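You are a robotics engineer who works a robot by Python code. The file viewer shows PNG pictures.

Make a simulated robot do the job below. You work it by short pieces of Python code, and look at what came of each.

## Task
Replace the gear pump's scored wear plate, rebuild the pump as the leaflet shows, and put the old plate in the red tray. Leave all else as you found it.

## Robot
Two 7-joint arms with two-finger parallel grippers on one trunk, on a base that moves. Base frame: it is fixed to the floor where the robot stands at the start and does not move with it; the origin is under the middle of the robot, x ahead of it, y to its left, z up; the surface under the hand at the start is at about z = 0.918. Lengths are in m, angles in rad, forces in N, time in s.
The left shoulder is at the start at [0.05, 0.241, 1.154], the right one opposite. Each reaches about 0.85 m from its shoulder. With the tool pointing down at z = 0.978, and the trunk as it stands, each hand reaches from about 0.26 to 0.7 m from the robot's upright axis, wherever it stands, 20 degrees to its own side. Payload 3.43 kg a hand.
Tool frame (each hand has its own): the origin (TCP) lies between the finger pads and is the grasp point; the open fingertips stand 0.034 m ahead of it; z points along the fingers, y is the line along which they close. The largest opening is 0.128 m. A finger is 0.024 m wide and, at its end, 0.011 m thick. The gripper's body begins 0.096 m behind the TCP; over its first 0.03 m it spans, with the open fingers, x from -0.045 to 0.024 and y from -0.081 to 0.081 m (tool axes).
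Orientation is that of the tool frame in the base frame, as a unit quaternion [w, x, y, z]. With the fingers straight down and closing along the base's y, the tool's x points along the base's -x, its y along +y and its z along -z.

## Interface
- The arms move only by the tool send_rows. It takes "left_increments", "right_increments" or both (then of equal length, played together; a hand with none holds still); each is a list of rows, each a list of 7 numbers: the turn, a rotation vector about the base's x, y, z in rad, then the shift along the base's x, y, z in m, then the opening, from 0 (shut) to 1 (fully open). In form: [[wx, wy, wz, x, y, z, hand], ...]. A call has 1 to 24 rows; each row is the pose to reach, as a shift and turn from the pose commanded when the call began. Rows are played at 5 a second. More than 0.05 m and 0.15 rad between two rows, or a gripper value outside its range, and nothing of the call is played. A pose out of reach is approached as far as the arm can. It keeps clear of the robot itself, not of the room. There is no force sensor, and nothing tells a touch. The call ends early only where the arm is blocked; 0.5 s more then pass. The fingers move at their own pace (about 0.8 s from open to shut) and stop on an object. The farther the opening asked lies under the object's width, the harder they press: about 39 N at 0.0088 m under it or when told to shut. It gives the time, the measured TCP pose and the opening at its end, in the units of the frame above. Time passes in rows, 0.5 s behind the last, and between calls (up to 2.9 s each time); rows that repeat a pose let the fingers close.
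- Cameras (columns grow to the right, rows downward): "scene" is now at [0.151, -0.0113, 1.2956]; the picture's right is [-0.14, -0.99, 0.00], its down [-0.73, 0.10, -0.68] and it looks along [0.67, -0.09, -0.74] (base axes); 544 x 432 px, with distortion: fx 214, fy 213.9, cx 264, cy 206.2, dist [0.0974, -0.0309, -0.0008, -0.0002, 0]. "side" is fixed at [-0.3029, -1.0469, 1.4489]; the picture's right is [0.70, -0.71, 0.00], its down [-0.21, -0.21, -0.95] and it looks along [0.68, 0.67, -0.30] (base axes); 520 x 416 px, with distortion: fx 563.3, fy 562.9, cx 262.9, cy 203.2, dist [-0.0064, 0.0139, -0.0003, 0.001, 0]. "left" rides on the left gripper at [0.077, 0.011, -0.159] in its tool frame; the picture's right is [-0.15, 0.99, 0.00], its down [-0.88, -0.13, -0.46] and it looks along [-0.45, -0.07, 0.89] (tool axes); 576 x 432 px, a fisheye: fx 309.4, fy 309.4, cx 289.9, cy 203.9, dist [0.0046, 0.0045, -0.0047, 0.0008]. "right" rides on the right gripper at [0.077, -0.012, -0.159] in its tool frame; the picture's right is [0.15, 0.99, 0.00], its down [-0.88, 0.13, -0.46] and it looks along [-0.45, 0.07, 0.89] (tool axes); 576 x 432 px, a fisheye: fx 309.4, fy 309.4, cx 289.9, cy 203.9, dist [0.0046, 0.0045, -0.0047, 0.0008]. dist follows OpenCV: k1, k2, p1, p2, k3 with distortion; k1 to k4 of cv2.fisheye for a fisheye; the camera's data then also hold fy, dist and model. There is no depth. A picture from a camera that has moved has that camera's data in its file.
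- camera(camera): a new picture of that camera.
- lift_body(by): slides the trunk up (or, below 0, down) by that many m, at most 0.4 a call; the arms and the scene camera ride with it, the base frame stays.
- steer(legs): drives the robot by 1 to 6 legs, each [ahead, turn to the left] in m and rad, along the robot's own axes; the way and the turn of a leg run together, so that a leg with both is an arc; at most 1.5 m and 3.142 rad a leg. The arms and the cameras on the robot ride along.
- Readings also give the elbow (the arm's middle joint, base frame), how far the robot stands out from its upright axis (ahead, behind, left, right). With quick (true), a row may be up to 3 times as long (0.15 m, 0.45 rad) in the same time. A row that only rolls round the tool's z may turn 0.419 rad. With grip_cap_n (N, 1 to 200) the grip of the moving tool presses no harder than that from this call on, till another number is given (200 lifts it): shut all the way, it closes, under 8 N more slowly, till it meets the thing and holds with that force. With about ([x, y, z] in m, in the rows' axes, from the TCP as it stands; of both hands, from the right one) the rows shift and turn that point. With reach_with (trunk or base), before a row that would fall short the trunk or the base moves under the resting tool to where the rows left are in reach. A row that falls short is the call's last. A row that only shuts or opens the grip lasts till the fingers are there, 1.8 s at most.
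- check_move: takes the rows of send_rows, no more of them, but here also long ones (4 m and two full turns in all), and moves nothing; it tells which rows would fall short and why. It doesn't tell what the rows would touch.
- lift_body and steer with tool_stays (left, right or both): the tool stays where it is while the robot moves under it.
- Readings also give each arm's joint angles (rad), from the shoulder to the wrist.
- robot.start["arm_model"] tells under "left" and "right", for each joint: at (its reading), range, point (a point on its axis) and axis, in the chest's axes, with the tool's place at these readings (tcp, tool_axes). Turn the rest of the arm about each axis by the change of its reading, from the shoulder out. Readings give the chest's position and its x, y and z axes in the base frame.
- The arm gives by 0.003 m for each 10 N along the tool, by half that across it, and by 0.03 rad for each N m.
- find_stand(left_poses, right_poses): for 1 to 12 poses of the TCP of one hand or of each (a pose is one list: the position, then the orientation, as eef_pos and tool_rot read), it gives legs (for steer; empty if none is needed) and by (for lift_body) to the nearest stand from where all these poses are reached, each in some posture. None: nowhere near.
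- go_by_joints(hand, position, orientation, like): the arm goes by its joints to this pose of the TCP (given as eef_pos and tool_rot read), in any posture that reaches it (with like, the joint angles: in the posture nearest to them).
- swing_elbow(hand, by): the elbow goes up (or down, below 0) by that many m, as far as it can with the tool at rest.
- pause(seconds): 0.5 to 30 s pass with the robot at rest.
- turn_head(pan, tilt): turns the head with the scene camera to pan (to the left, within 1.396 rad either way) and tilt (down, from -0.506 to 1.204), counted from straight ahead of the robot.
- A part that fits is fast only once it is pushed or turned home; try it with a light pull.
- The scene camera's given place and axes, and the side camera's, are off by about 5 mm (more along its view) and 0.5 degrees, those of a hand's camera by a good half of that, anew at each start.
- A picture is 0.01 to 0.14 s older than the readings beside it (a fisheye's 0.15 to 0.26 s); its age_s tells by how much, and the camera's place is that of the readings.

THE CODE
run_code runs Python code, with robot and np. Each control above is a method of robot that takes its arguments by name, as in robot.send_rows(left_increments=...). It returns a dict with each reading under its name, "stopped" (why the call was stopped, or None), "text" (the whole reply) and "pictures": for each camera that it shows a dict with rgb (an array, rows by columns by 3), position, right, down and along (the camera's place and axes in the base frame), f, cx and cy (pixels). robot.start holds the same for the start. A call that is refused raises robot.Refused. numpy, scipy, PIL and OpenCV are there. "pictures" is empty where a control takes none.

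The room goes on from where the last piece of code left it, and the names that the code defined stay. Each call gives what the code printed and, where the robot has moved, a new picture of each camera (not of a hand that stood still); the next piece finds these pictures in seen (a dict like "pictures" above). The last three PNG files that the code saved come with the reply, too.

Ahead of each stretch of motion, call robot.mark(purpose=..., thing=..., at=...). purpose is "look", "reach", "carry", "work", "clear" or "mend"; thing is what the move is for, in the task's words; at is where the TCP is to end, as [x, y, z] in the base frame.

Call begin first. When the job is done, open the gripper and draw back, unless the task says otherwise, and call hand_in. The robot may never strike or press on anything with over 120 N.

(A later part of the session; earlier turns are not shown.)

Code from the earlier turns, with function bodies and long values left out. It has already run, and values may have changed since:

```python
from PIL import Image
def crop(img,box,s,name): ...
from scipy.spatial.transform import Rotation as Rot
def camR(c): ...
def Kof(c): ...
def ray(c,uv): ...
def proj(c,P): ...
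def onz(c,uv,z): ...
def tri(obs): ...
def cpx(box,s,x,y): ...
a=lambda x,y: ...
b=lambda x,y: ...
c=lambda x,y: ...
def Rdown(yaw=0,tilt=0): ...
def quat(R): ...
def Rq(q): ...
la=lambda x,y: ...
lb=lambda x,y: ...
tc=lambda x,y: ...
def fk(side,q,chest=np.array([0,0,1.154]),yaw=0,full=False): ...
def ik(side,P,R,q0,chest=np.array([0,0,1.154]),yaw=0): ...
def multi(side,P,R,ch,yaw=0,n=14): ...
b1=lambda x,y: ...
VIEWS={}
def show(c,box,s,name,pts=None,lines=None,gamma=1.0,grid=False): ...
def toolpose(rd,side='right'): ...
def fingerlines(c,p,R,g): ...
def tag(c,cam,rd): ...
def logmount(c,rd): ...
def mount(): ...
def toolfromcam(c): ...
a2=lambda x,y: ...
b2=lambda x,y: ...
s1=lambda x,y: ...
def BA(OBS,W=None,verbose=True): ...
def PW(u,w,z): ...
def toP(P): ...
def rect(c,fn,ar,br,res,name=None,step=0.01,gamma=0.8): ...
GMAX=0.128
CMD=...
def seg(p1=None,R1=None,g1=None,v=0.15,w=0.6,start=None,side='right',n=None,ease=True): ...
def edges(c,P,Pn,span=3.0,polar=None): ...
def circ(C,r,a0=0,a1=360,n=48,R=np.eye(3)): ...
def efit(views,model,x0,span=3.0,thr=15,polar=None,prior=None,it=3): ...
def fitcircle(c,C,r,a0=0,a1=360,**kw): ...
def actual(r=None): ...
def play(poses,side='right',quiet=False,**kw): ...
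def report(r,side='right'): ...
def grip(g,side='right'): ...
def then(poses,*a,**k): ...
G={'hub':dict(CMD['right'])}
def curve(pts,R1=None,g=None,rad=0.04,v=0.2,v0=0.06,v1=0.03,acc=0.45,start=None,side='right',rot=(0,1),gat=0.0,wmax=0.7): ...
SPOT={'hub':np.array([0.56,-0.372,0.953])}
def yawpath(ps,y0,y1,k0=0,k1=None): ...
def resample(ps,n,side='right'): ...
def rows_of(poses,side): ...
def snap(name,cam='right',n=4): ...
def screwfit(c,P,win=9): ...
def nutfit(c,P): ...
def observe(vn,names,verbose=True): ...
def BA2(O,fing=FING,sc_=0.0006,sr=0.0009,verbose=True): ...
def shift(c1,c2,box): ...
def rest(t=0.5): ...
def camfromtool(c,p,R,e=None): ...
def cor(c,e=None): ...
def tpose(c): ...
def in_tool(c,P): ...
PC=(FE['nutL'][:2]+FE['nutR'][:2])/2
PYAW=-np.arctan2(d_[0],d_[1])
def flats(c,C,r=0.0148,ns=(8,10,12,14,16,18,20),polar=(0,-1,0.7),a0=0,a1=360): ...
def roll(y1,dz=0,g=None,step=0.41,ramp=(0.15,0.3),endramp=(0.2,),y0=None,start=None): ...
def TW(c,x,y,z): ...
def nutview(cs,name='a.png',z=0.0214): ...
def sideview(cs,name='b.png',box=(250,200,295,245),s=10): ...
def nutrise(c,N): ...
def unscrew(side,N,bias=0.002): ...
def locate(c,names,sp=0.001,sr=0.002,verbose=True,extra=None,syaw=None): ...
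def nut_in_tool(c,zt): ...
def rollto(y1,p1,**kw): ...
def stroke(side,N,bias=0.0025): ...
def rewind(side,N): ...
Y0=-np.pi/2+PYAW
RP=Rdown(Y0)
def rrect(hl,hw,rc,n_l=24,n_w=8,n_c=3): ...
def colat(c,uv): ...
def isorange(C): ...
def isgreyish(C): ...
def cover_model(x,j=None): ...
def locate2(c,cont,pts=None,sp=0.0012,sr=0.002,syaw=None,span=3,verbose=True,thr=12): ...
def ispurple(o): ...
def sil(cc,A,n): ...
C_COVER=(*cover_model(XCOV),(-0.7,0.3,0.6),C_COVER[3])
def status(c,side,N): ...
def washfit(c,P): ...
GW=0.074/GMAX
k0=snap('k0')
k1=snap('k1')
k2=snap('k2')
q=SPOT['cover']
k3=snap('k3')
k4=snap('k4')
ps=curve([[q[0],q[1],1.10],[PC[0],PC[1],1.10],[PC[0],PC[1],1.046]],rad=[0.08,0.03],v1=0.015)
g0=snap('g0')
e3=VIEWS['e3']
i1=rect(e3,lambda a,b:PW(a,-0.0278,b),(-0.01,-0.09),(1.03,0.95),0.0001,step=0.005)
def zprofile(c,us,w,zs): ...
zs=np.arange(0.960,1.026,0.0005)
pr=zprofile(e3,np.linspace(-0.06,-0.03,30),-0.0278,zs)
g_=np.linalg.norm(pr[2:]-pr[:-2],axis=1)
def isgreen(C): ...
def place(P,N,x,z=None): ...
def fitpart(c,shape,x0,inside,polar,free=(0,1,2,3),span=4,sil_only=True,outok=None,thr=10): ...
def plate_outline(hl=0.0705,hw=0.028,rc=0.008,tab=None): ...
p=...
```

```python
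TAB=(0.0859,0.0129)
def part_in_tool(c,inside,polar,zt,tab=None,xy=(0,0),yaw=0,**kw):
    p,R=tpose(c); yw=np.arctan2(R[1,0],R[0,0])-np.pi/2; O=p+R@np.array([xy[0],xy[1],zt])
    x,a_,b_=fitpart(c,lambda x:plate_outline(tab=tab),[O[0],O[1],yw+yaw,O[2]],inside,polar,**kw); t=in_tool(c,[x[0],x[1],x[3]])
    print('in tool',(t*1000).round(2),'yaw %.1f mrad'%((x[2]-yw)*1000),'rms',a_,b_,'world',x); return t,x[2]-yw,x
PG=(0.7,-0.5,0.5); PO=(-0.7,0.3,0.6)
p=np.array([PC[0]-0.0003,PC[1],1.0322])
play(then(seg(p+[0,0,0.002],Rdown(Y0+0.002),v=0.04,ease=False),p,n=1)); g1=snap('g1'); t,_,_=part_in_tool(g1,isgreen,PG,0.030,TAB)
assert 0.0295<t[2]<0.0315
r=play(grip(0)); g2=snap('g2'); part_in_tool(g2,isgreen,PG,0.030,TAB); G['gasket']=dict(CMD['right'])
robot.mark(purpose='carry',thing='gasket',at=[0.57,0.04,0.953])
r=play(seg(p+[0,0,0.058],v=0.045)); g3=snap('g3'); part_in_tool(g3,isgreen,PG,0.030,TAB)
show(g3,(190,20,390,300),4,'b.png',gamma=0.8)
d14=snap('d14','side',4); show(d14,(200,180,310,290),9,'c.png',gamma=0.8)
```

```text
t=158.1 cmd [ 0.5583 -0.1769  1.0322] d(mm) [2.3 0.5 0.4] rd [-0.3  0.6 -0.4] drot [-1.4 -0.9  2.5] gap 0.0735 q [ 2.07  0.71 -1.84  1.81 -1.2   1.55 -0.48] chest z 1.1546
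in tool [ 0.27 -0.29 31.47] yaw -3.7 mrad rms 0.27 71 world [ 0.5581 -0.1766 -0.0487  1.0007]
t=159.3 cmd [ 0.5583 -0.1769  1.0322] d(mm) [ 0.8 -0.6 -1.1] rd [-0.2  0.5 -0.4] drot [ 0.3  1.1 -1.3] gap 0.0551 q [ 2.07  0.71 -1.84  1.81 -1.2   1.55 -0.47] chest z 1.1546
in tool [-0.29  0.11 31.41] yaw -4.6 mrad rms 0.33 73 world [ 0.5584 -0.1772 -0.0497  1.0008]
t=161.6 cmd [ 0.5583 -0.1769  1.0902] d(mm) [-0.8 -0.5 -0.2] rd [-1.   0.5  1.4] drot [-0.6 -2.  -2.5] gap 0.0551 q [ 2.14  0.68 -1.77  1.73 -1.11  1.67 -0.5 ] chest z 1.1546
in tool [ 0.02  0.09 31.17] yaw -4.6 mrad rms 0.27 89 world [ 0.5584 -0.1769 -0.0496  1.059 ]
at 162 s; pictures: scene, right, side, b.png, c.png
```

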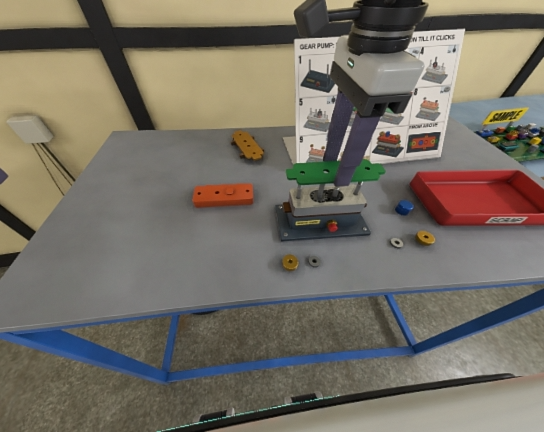

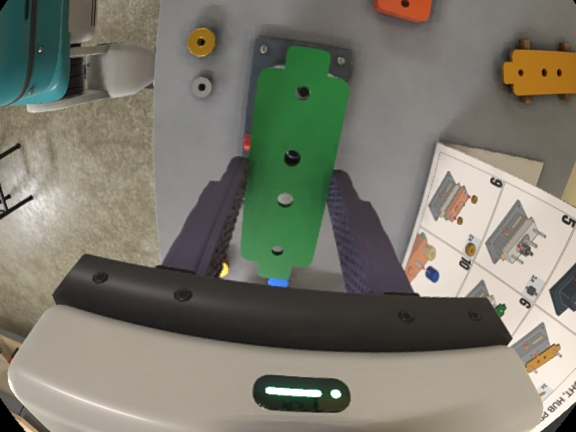

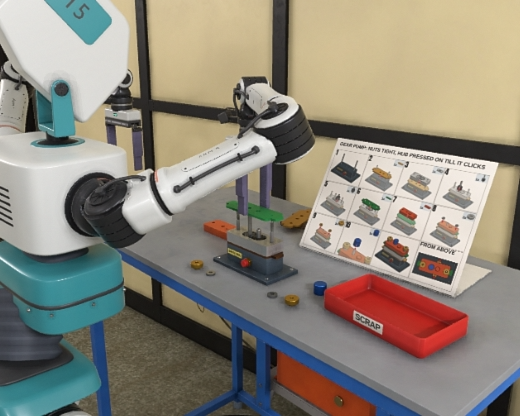

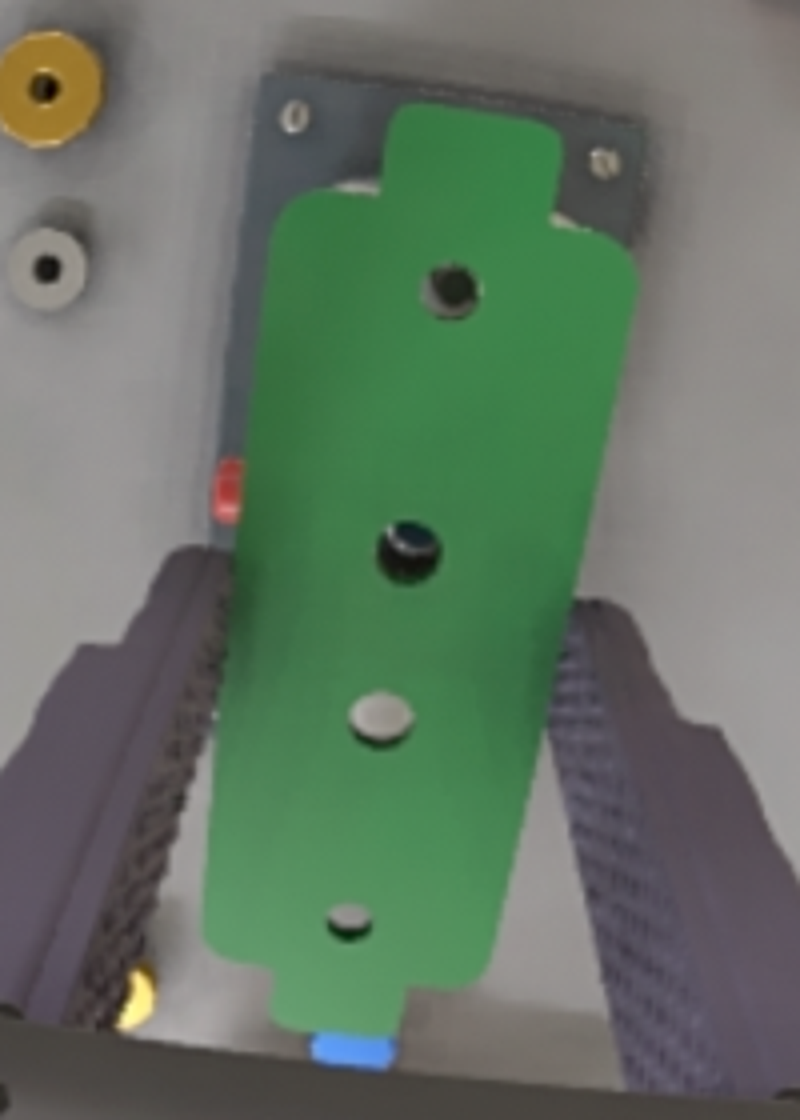

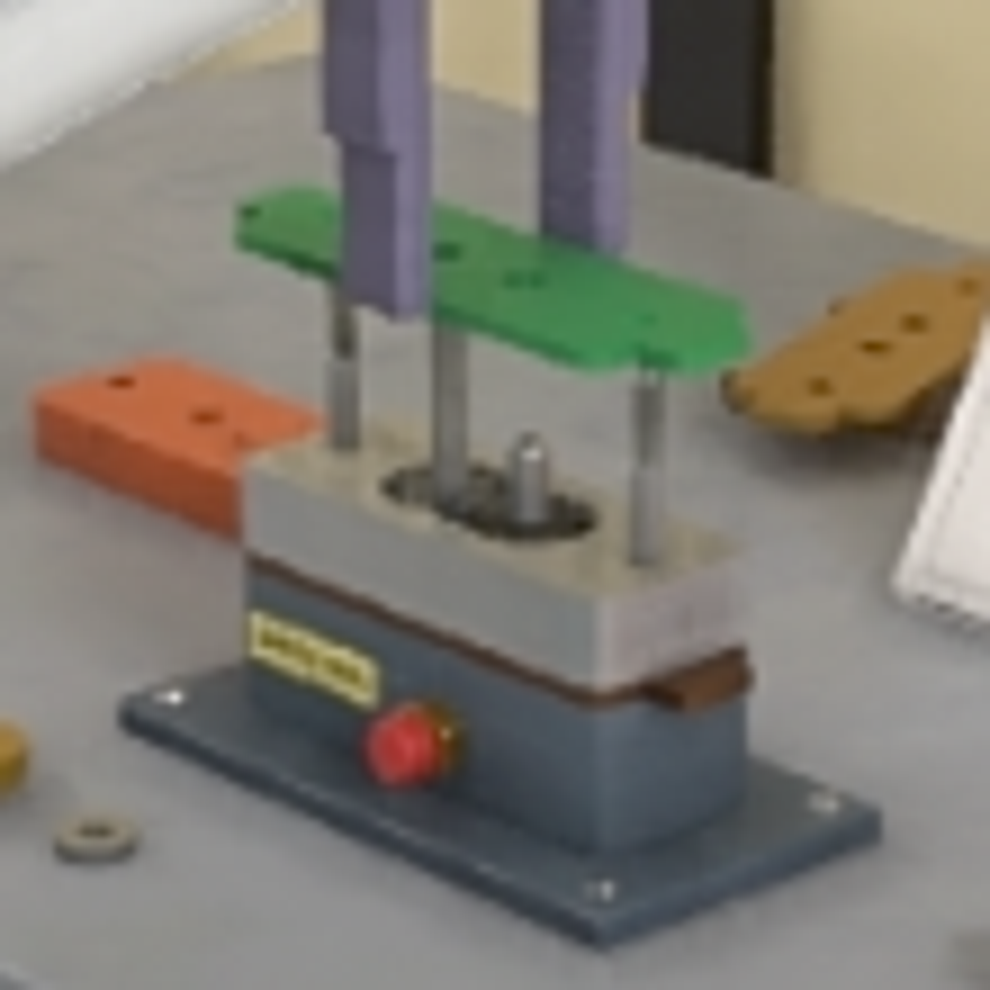

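```python
SPOT['gasket']=np.array([0.565,0.04,0.9535]); q=SPOT['gasket']; p=CMD['right']['p'].copy()
ps=curve([[p[0],p[1],1.108],[q[0],q[1],1.108],q+[0,0,0.003]],R1=RP,rad=[0.012,0.055],v=0.18)
r=play(then(ps,q,n=1)); g4=snap('g4'); part_in_tool(g4,isgreen,PG,0.030,TAB)
robot.mark(purpose='clear',thing='gasket',at=(q+[0,0,0.04]).tolist())
play(grip(GW),quiet=True); g5=snap('g5'); part_in_tool(g5,isgreen,PG,0.030,TAB)
GI=PW(-0.015,0,0)[:2]; GD=PW(0.015,0,0)[:2]
robot.mark(purpose='reach',thing='idler gear',at=[GI[0],GI[1],1.034])
ps=curve([[q[0],q[1],1.10],[GI[0],GI[1],1.10],[GI[0],GI[1],1.066]],rad=[0.07,0.03],v1=0.015,g=0.045/GMAX,gat=0.4)
r=play(ps); rest(); h0=snap('h0'); locate(h0,['FL','BL'])
show(h0,(220,20,380,280),5,'b.png',gamma=0.65)
```

```text
t=164.4 cmd [0.565  0.04   0.9535] d(mm) [ 0.8 -0.2 -0.5] rd [ 1.2 -0.4 -0.2] drot [ 0.6 -0.5  0.9] gap 0.0551 q [ 1.9   0.05 -1.87  1.44 -1.2   1.35 -0.23] chest z 1.1533
in tool [ 0.23  0.25 30.53] yaw -3.4 mrad rms 0.59 80 world [ 0.5653  0.0402 -0.0504  0.923 ]
in tool [ 0.12  0.17 30.71] yaw -3.2 mrad rms 0.41 85 world [ 0.5652  0.0401 -0.0503  0.9228]
t=167.7 cmd [ 0.5579 -0.1919  1.066 ] d(mm) [ 0.7  0.7 -1.4] rd [ 0.3  1.2 -1.7] drot [ 1.1 -1.2  0. ] gap 0.045 q [ 2.12  0.73 -1.81  1.78 -1.15  1.62 -0.52] chest z 1.1546
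pose-cmd [ 0.7  1.2 -1.3  0.1 -0.4  1. ] sd [0.3 0.3 0.7 1.9 1.9 1.7] res [ 0.1  0.1 -0.1 -0.1]
at 168 s; pictures: scene, right, side, b.png
```

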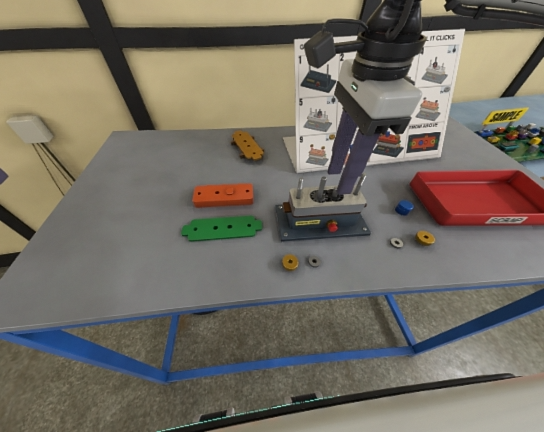

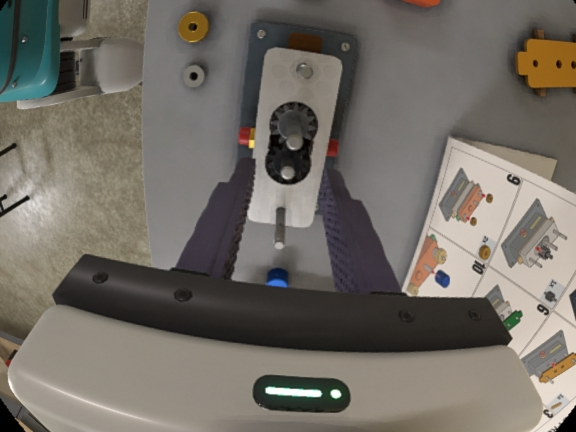

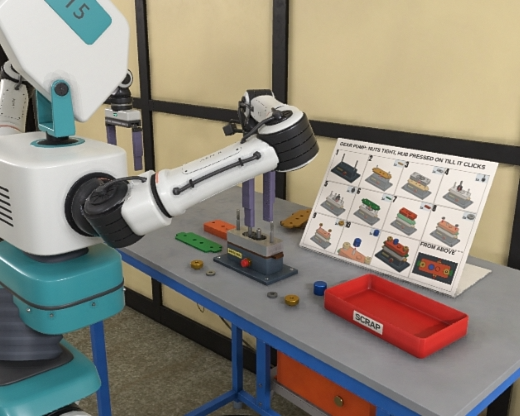

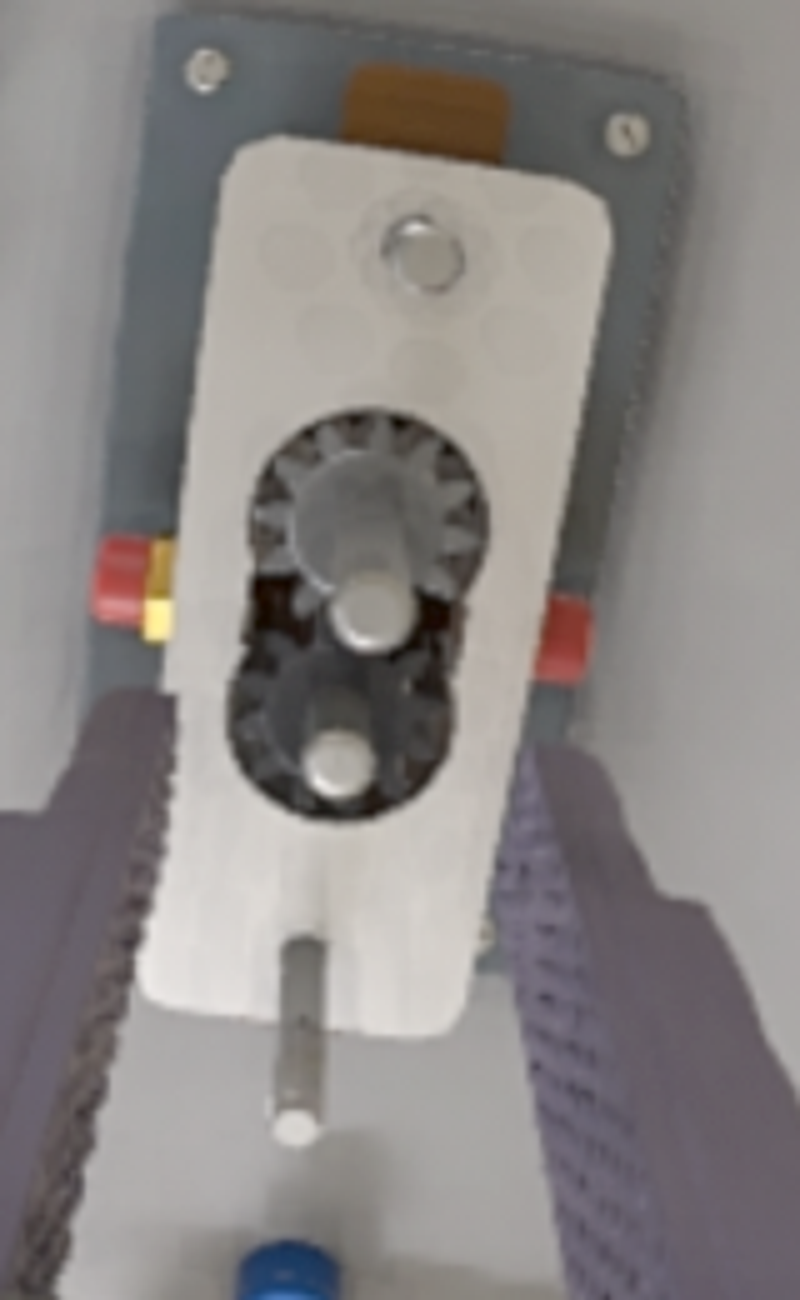

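```python
def islight(C): return (C.min(1)>120)&(C.max(1)<1.25*C.min(1))
PH=(-0.58,-0.58,-0.58)
print(h0['f32'][200,270],h0['f32'][100,280],h0['f32'][210,240],h0['f32'][235,300],h0['f32'][100,250])
XH=np.array([0,0,0,0.0705,0.028,0.997])
C_HOUS=(*cover_model(XH),PH,lambda cc,A,n,i,o:sil(cc,A,n)&islight(i)&~ispurple(o)&(o.sum(1)<i.sum(1)-40))
locate2(h0,[C_HOUS],pts=['FL','BL'])
rect(h0,lambda a,b:PW(a,b,0.9965),(0.045,-0.045),(0.025,-0.025),0.00007,'a.png',step=0.005,gamma=0.55)
for k,(r_,z_,u_) in {'idler':(0.005,1.018,-0.015),'drive':(0.005,1.044,0.015),'studR':(0.003,1.0466,-0.0575)}.items():
    for c_ in (h0,g1):
        if c_ is g1: locate(g1,['FL','BL'],verbose=False)
        f_=fitcircle(c_,PW(u_,0,z_),r_,thr=5,polar=PH); print(k,(toP(f_[0])*1000).round(1),f_[1:])
rect(d14,lambda a,b:PW(a,0,b),(0.08,-0.08),(1.06,0.98),0.00015,'b.png');
```

```text
[204.5  198.75 192.75] [152.75 145.75 137.  ] [66.5  58.25 60.75] [134.5  132.   130.75] [55.25 59.25 61.25]
pose-cmd [ 0.3  0.9 -1.7  2.2 -1.3 -0.9] sd [0.1 0.2 0.2 2.  1.6 1.1] n [59] rms 0.61 pose [ 0.5583 -0.191   1.0643]
idler [ -15.    -0.1 1018. ] (np.float64(0.004919521337315012), 0.18, 48)
idler [ -13.9   -0.5 1018. ] (np.float64(0.004804461612557217), 0.21, 48)
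drive [  14.9   -0.  1044. ] (np.float64(0.004888669282305543), 0.37, 45)
drive [  15.8   -0.2 1044. ] (np.float64(0.004791231650791392), 0.37, 48)
studR [ -58.     0.1 1046.6] (np.float64(0.00296417959293356), 0.17, 48)
numpy/_core/fromnumeric.py:3860: RuntimeWarning: Mean of empty slice.
  return _methods._mean(a, axis=axis, dtype=dtype,
numpy/_core/_methods.py:144: RuntimeWarning: invalid value encountered in scalar divide
  ret = ret.dtype.type(ret / rcount)
studR [ -57.5   -0.  1046.6] (np.float64(0.003), nan, 0)
at 168 s; pictures: a.png, b.png
```

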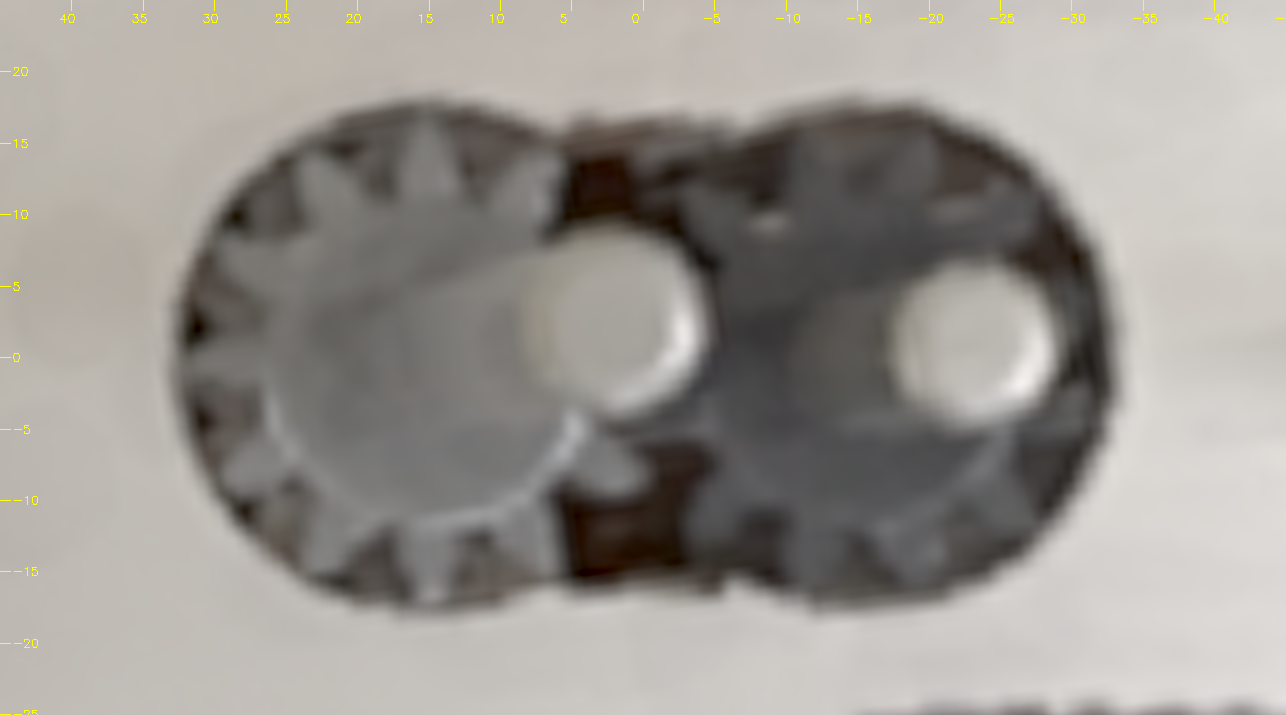

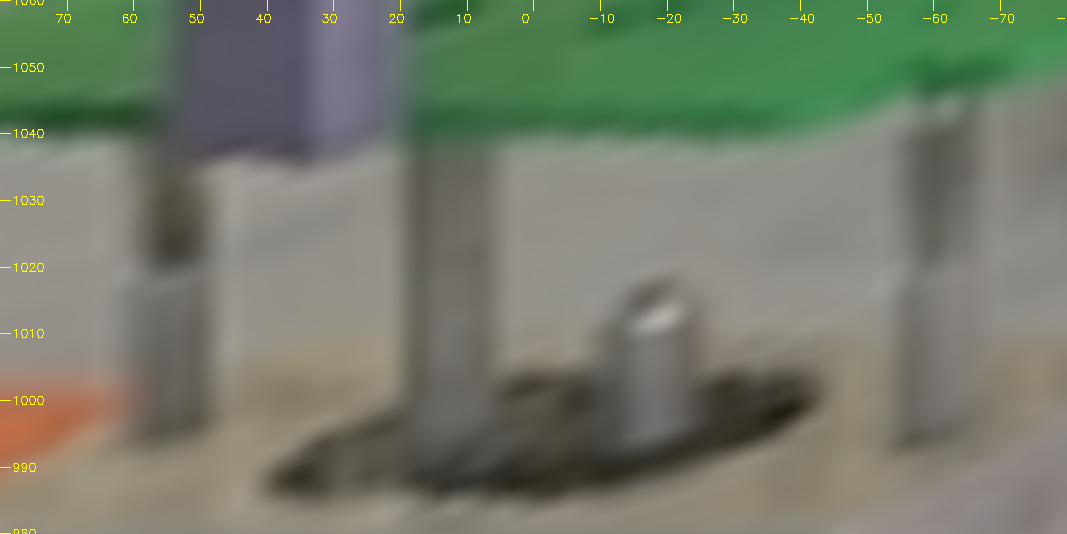

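```python
p=np.array([GI[0]-0.0002,GI[1]-0.0006,1.0345])
play(seg(p,g1=0.026/GMAX,v=0.06),quiet=True); r=play(grip(0)); i0=snap('i0'); locate2(i0,[C_HOUS],pts=['FL','BL']); G['idler']=dict(CMD['right'])
robot.mark(purpose='carry',thing='idler gear',at=[p[0],p[1],1.10])
r=play(seg(p+[0,0,0.066],v=0.05)); rest(); i1=snap('i1'); locate2(i1,[C_HOUS],pts=['FL','BL'])
d15=snap('d15','side',6); s15=snap('s15','scene',6)
Image.fromarray(np.hstack([np.array(Image.fromarray((255*(x['rgb']/255.)**0.65).astype(np.uint8)).crop((240,90,340,230)).resize((600,840),Image.BICUBIC)) for x in (i0,i1)])).save('a.png')
show(d15,(220,180,300,260),12,'b.png',gamma=0.8); show(s15,(290,140,370,220),12,'c.png',gamma=0.7)
```

```text
t=170.0 cmd [ 0.5577 -0.1925  1.0345] d(mm) [ 0.1  1.5 -0.7] rd [ 0.2 -0.1 -0.7] drot [ 3.2 -0.9 -0.4] gap 0.0088 q [ 2.07  0.75 -1.83  1.83 -1.2   1.57 -0.5 ] chest z 1.1546
pose-cmd [-0.   0.5 -0.4  0.9 -0.9 -1.8] sd [0.1 0.1 0.3 1.5 1.7 1.2] n [42] rms 0.65 pose [ 0.5577 -0.192   1.0341]
t=172.2 cmd [ 0.5577 -0.1925  1.1005] d(mm) [-2.7 -1.4 -0.2] rd [-0.1 -1.6  0.9] drot [ 2.7 -1.3  0.3] gap 0.0088 q [ 2.17  0.72 -1.78  1.72 -1.1   1.69 -0.54] chest z 1.1531
pose-cmd [-0.6 -1.  -1.5  0.5  0.1 -2.2] sd [0.2 0.3 0.4 1.8 1.5 1.3] n [48] rms 0.49 pose [ 0.5571 -0.1934  1.099 ]
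at 173 s; pictures: scene, right, side, a.png, b.png, c.png
```

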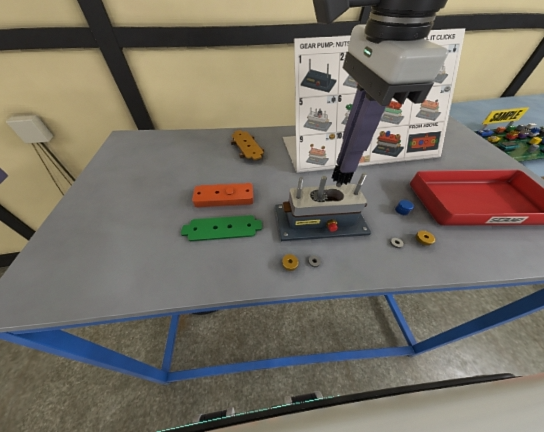

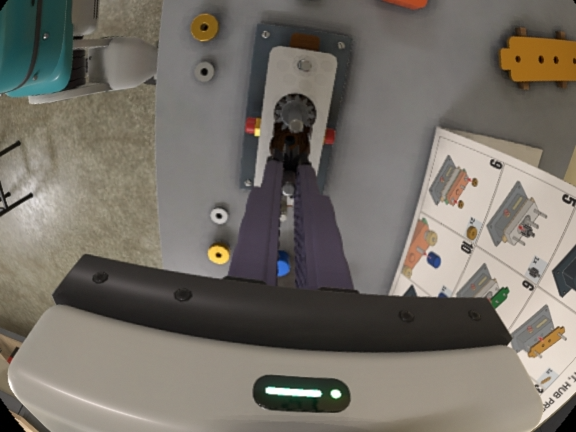

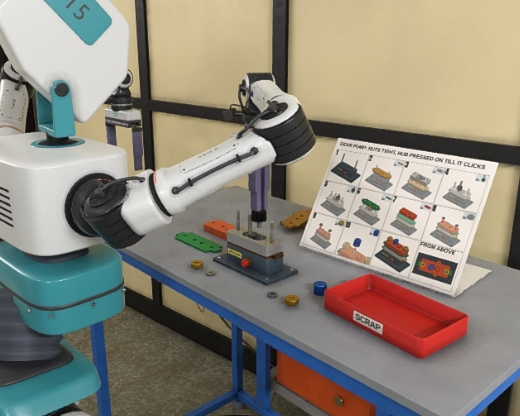

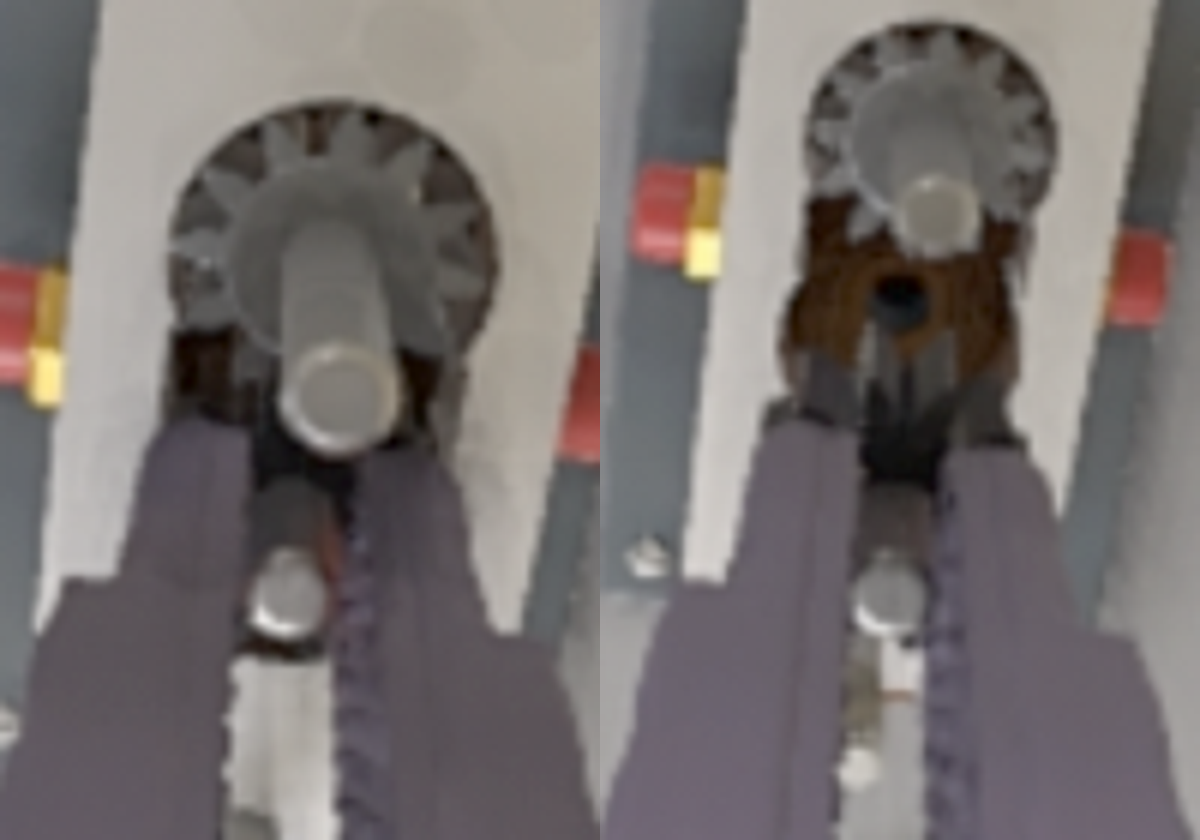

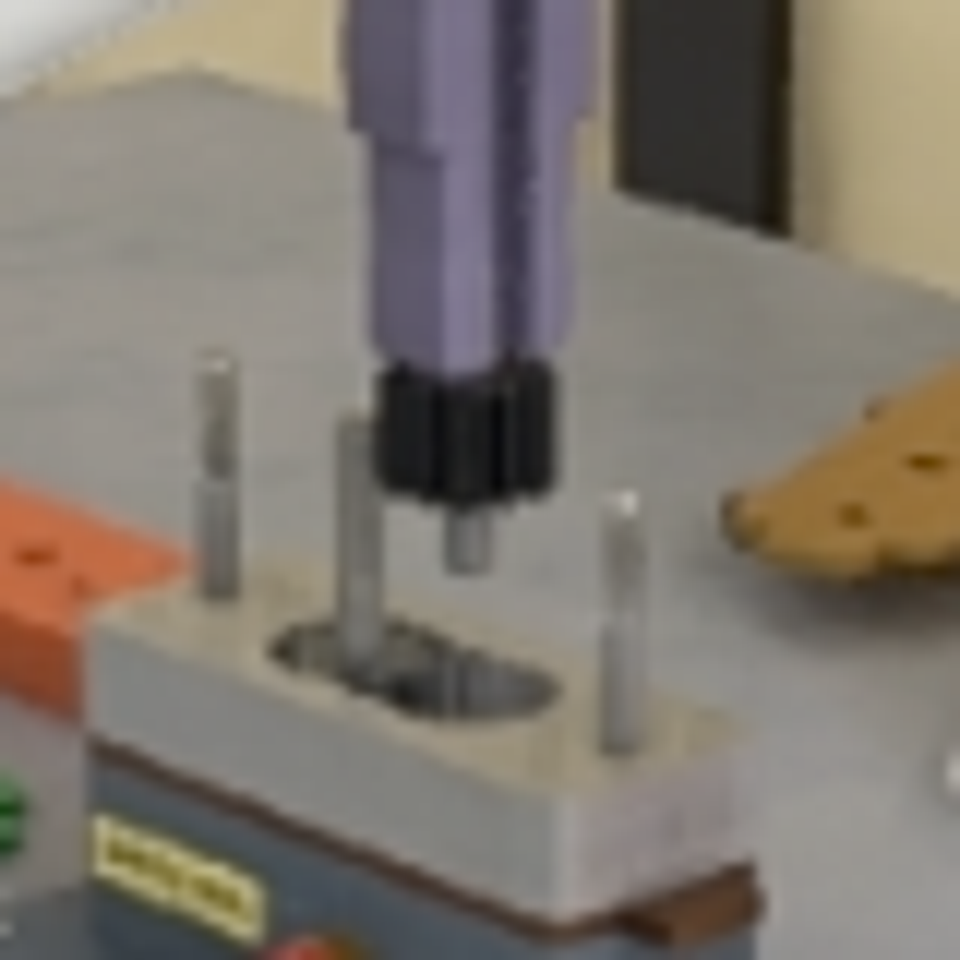

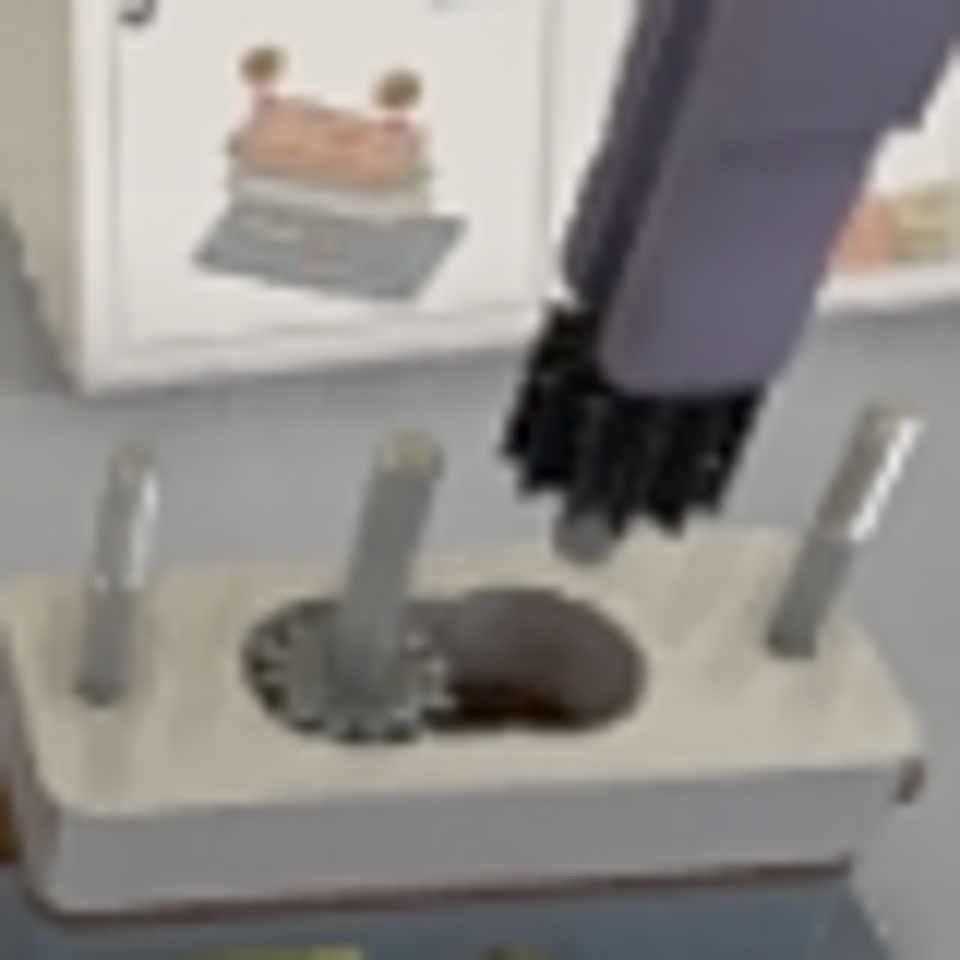

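```python
def shaft_in_tool(c,zt,r=0.0049):
    p,R=tpose(c); f_=fitcircle(c,p+R@np.array([0,0,zt]),r,thr=5,polar=PH,prior=lambda x:[(x[2]-r)/0.0002]); t=in_tool(c,f_[0]); print('shaft top in tool',(t*1000).round(2),f_[1:]); return t
shaft_in_tool(i0,0.0161); shaft_in_tool(i1,0.0161)
def holes(c,x,us,rs):
    out=[]
    for u_,r_ in zip(us,rs):
        C=place(np.array([[u_,0.]]),np.zeros((1,2)),x)[0][0]; f_=fitcircle(c,C,r_,thr=5,span=2.5); d=f_[0]-C
        out.append(f_[0]); print('hole u=%.1f'%(u_*1000),'off',(d[:2]*1000).round(2),'r %.2f'%(f_[1]*1000),f_[2:])
    return np.array(out)
_,_,xg=part_in_tool(g5,isgreen,PG,0.030,TAB); HG=holes(g5,xg,(0.0575,0.015,-0.015,-0.0575),(0.0043,0.0053,0.0053,0.0043))
_,_,xc=part_in_tool(k4,isorange,PO,0.016); HC=holes(k4,xc,(0.0575,0.015,-0.0575),(0.0043,0.0053,0.0043))
q=np.r_[HG[2][:2],1.008]; p=CMD['right']['p'].copy()
robot.mark(purpose='carry',thing='idler gear',at=[q[0],q[1],0.997])
r=play(curve([[p[0],p[1],1.15],[q[0],q[1],1.15],q],R1=RP,rad=[0.02,0.06],v=0.18,v1=0.012)); rest()
i2=snap('i2'); _,_,xg2=part_in_tool(i2,isgreen,PG,0.085,TAB,xy=(0.015,0)); shaft_in_tool(i2,0.0161)
show(i2,(220,20,380,280),4,'a.png',gamma=0.65,pts=fitpart.E)
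```

```text
shaft top in tool [-0.8  -0.12 16.1 ] (np.float64(0.003916121043452627), 0.78, 46)
shaft top in tool [-0.85 -0.06 16.1 ] (np.float64(0.0038382117670349245), 0.83, 49)
in tool [ 0.12  0.17 30.71] yaw -3.2 mrad rms 0.41 85 world [ 0.5652  0.0401 -0.0503  0.9228]
hole u=57.5 off [-0.14  0.36] r 4.23 (0.15, 48)
hole u=15.0 off [-0.09  0.24] r 5.30 (0.25, 48)
hole u=-15.0 off [-0.2  -0.35] r 5.25 (0.1, 48)
hole u=-57.5 off [-0.2  -0.38] r 4.19 (0.12, 48)
in tool [ 0.47  0.05 15.66] yaw -4.0 mrad rms 0.16 73 world [ 0.6601  0.0355 -0.0511  0.9391]
hole u=57.5 off [-0.03  0.1 ] r 4.31 (0.2, 48)
hole u=15.0 off [-0.07  0.14] r 5.28 (0.12, 48)
hole u=-57.5 off [ 0.   -0.14] r 4.17 (0.08, 48)
t=175.8 cmd [0.5642 0.0248 1.008 ] d(mm) [ 0.5  0.5 -0.7] rd [-0.6  1.8 -0.4] drot [ 2.4 -3.2 -0.1] gap 0.0088 q [ 2.    0.1  -1.82  1.46 -1.13  1.43 -0.25] chest z 1.1543
in tool [14.45  1.49 84.98] yaw -1.8 mrad rms 0.29 72 world [ 0.5664  0.0391 -0.0489  0.923 ]
shaft top in tool [-0.97 -0.11 16.1 ] (np.float64(0.0037802587641164558), 0.99, 44)
at 176 s; pictures: scene, right, side, a.png
```

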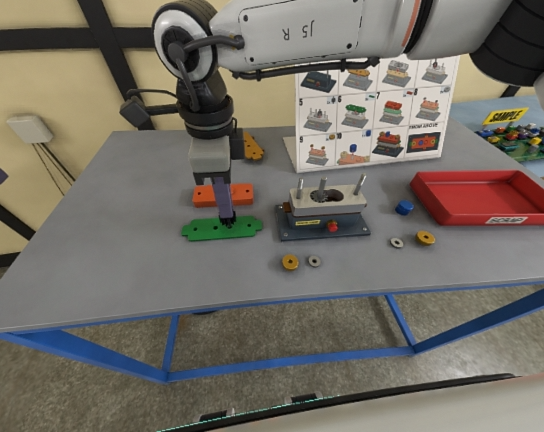

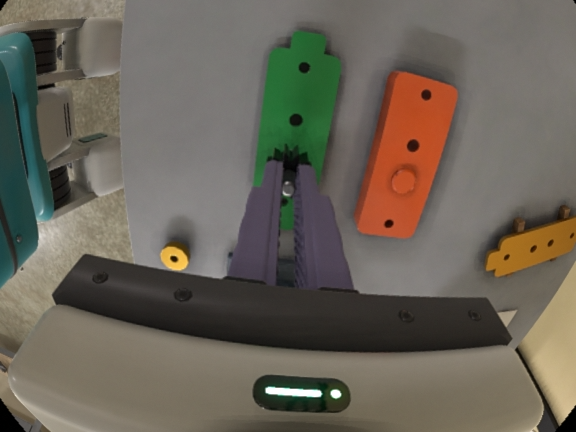

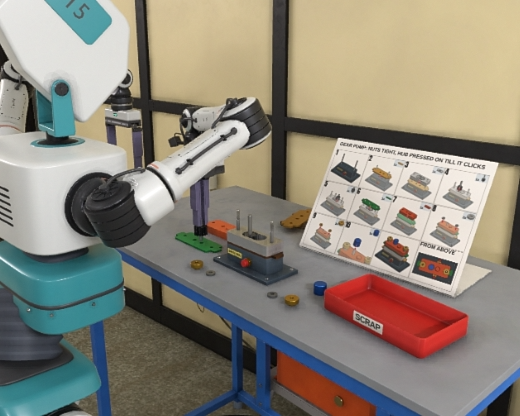

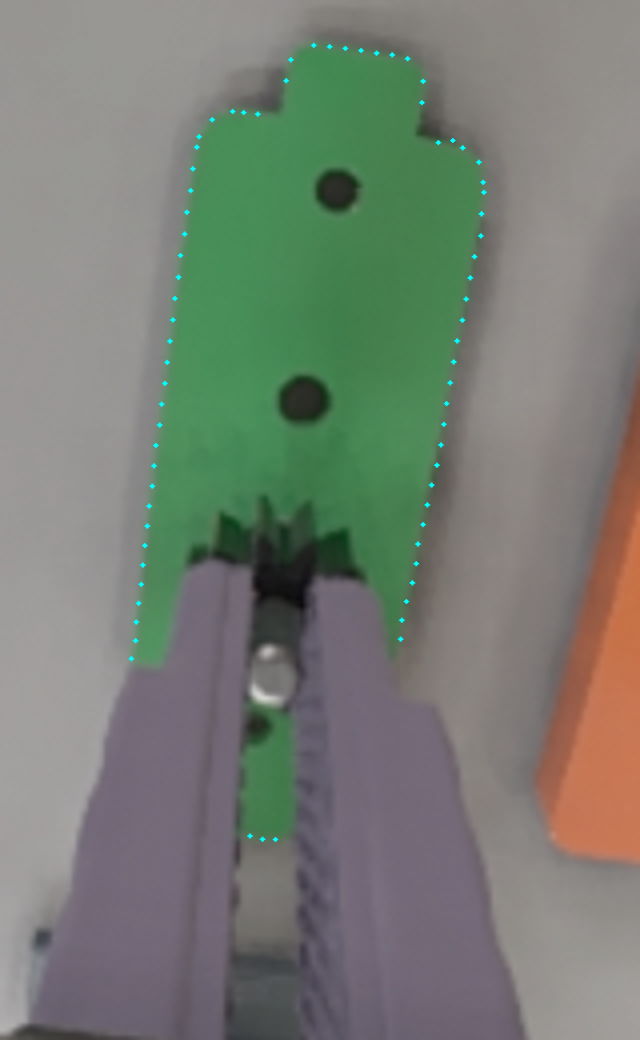

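```python
def nudge(dt,dz,dyaw=0,n=None,v=0.03):
    c=CMD['right']; d=c['R']@np.array([dt[0],dt[1],0]); p=c['p']+[d[0],d[1],dz]
    return seg(p,Rot.from_euler('z',dyaw).as_matrix()@c['R'],v=v,n=n,ease=False)
play(nudge((-0.00065,0.0014),-0.004,n=1),quiet=True); rest()
i3=snap('i3'); t,_,_=part_in_tool(i3,isgreen,PG,0.081,TAB,xy=(0.015,0))
err=np.array([t[0]-0.0153+0.0002,t[1]-0.0001]); print('err',err*1000)
if np.abs(err).max()<0.0006:
    r=play(nudge(err,-0.0075,n=4)); rest(); i4=snap('i4'); part_in_tool(i4,isgreen,PG,0.074,TAB,xy=(0.015,0)); shaft_in_tool(i4,0.0161)
    show(i4,(220,20,380,280),4,'a.png',gamma=0.65)
    s16=snap('s16','scene',4); show(s16,(180,180,270,250),10,'b.png',gamma=0.7)
```

```text
in tool [15.75 -0.63 81.2 ] yaw -2.7 mrad rms 0.3 73 world [ 0.5657  0.0398 -0.0497  0.9228]
err [ 0.6472 -0.7305]
at 177 s; pictures: scene, right, side
```

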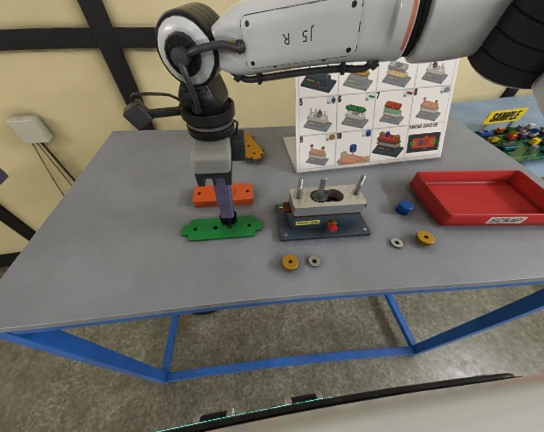

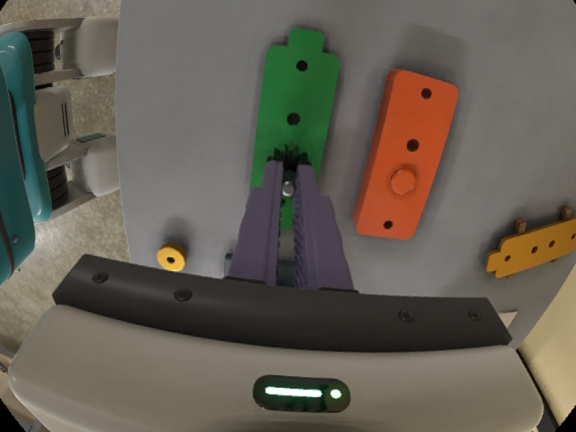

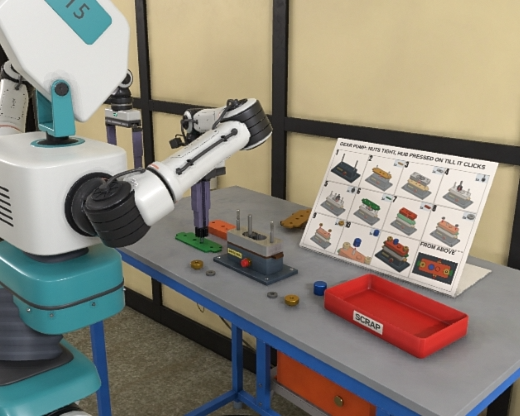

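```python
ps=nudge(err*0.7,-0.001,n=1); ps=then(ps,ps[-1][0]+[0,0,-0.0065],n=3,ease=False)
r=play(ps); rest(); i4=snap('i4'); part_in_tool(i4,isgreen,PG,0.074,TAB,xy=(0.015,0)); shaft_in_tool(i4,0.0161)
show(i4,(220,20,380,280),4,'a.png',gamma=0.65)
s16=snap('s16','scene',4); show(s16,(180,180,270,250),10,'b.png',gamma=0.7)
d16=snap('d16','side',4); show(d16,(165,195,235,260),12,'c.png',gamma=0.7)
```

```text
t=178.4 cmd [0.5651 0.0245 0.9965] d(mm) [ 0.   0.9 -0.2] rd [-1.   0.8 -0.8] drot [ 1.7 -4.  -1.5] gap 0.0088 q [ 1.98  0.1  -1.84  1.47 -1.14  1.41 -0.25] chest z 1.1543
in tool [14.87  0.45 73.85] yaw 1.1 mrad rms 0.3 73 world [ 0.5663  0.0394 -0.046   0.9226]
shaft top in tool [-0.81 -0.17 16.1 ] (np.float64(0.003795700310378283), 0.96, 43)
at 179 s; pictures: scene, right, side, a.png, b.png, c.png
```

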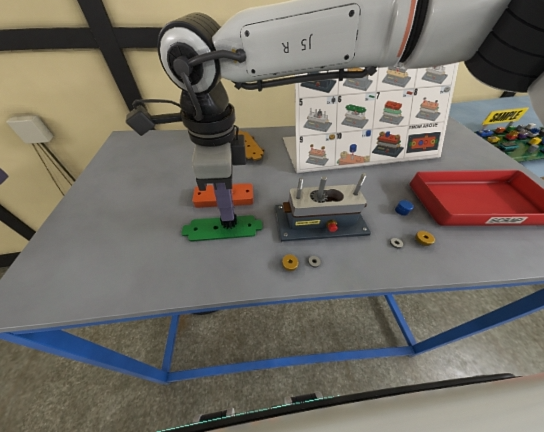

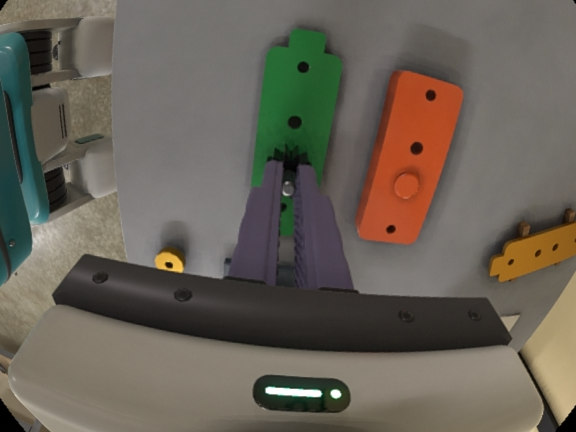

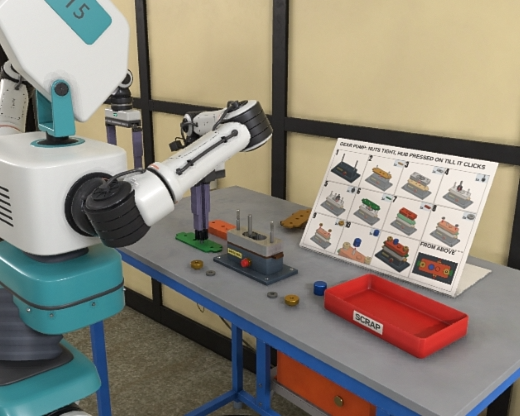

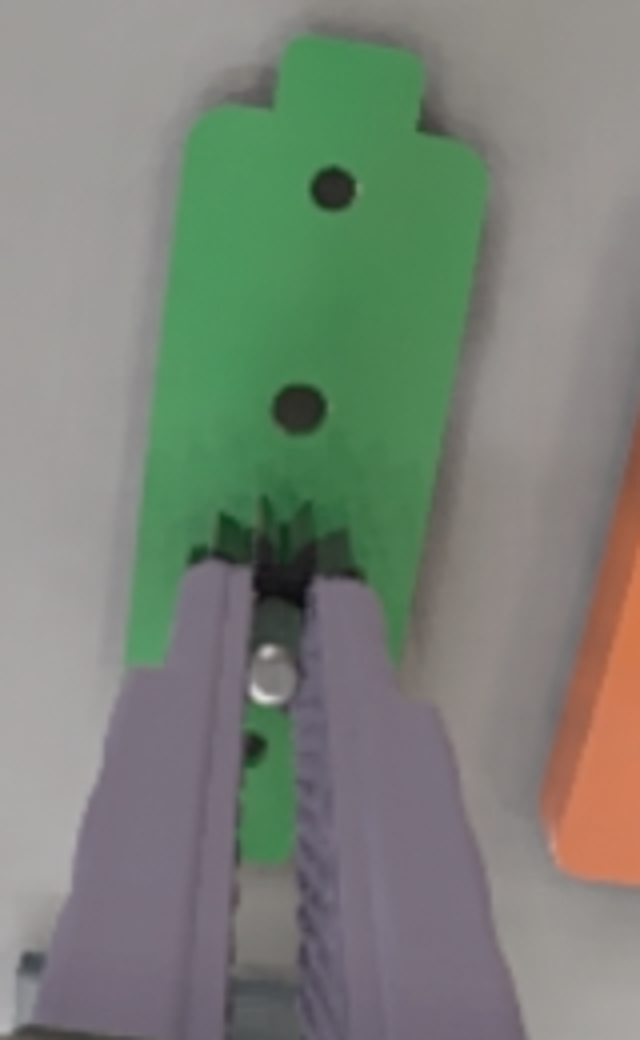

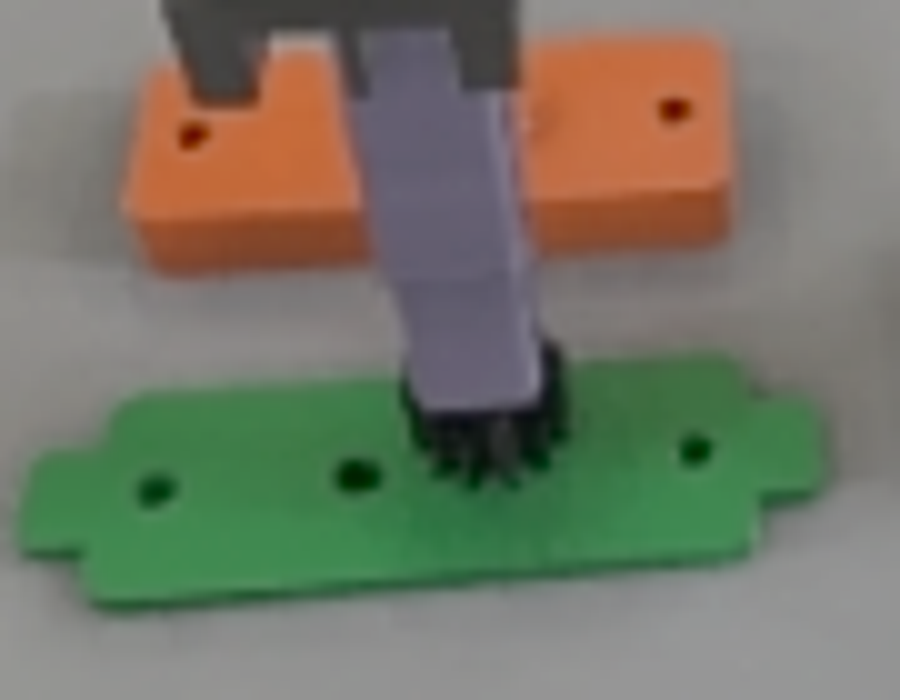

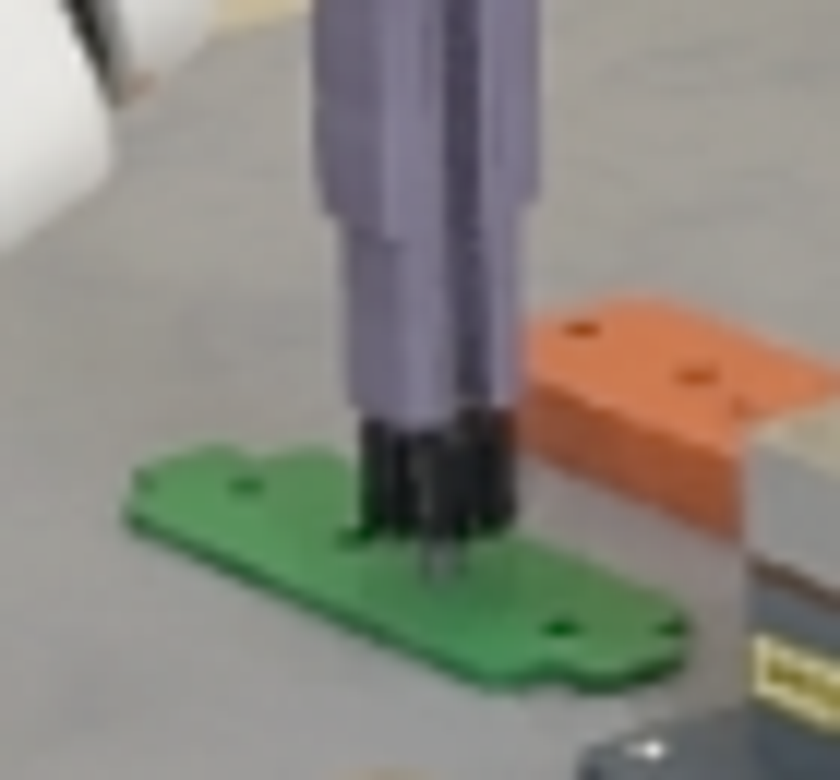

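```python
SPOT['idler']=CMD['right']['p'].copy()
robot.mark(purpose='clear',thing='idler gear',at=(SPOT['idler']+[0,0,0.04]).tolist())
r=play(grip(0.022/GMAX)); rest(); i5=snap('i5'); part_in_tool(i5,isgreen,PG,0.074,TAB,xy=(0.015,0)); shaft_in_tool(i5,0.0161)
Image.fromarray(np.hstack([np.array(Image.fromarray((255*(x['rgb']/255.)**0.65).astype(np.uint8)).crop((250,130,330,220)).resize((640,720),Image.BICUBIC)) for x in (i4,i5)])).save('a.png')
```

```text
t=179.7 cmd [0.5651 0.0245 0.9965] d(mm) [ 0.   0.8 -0.3] rd [-1.   0.8 -0.8] drot [ 2.  -3.5 -1.2] gap 0.0219 q [ 1.98  0.1  -1.84  1.47 -1.14  1.41 -0.25] chest z 1.1543
in tool [14.83  0.49 73.72] yaw 1.8 mrad rms 0.29 71 world [ 0.5663  0.0393 -0.0453  0.9228]
shaft top in tool [ 0.17 -0.04 16.1 ] (np.float64(0.004594723151508301), 0.6, 47)
at 180 s; pictures: scene, right, side, a.png
```

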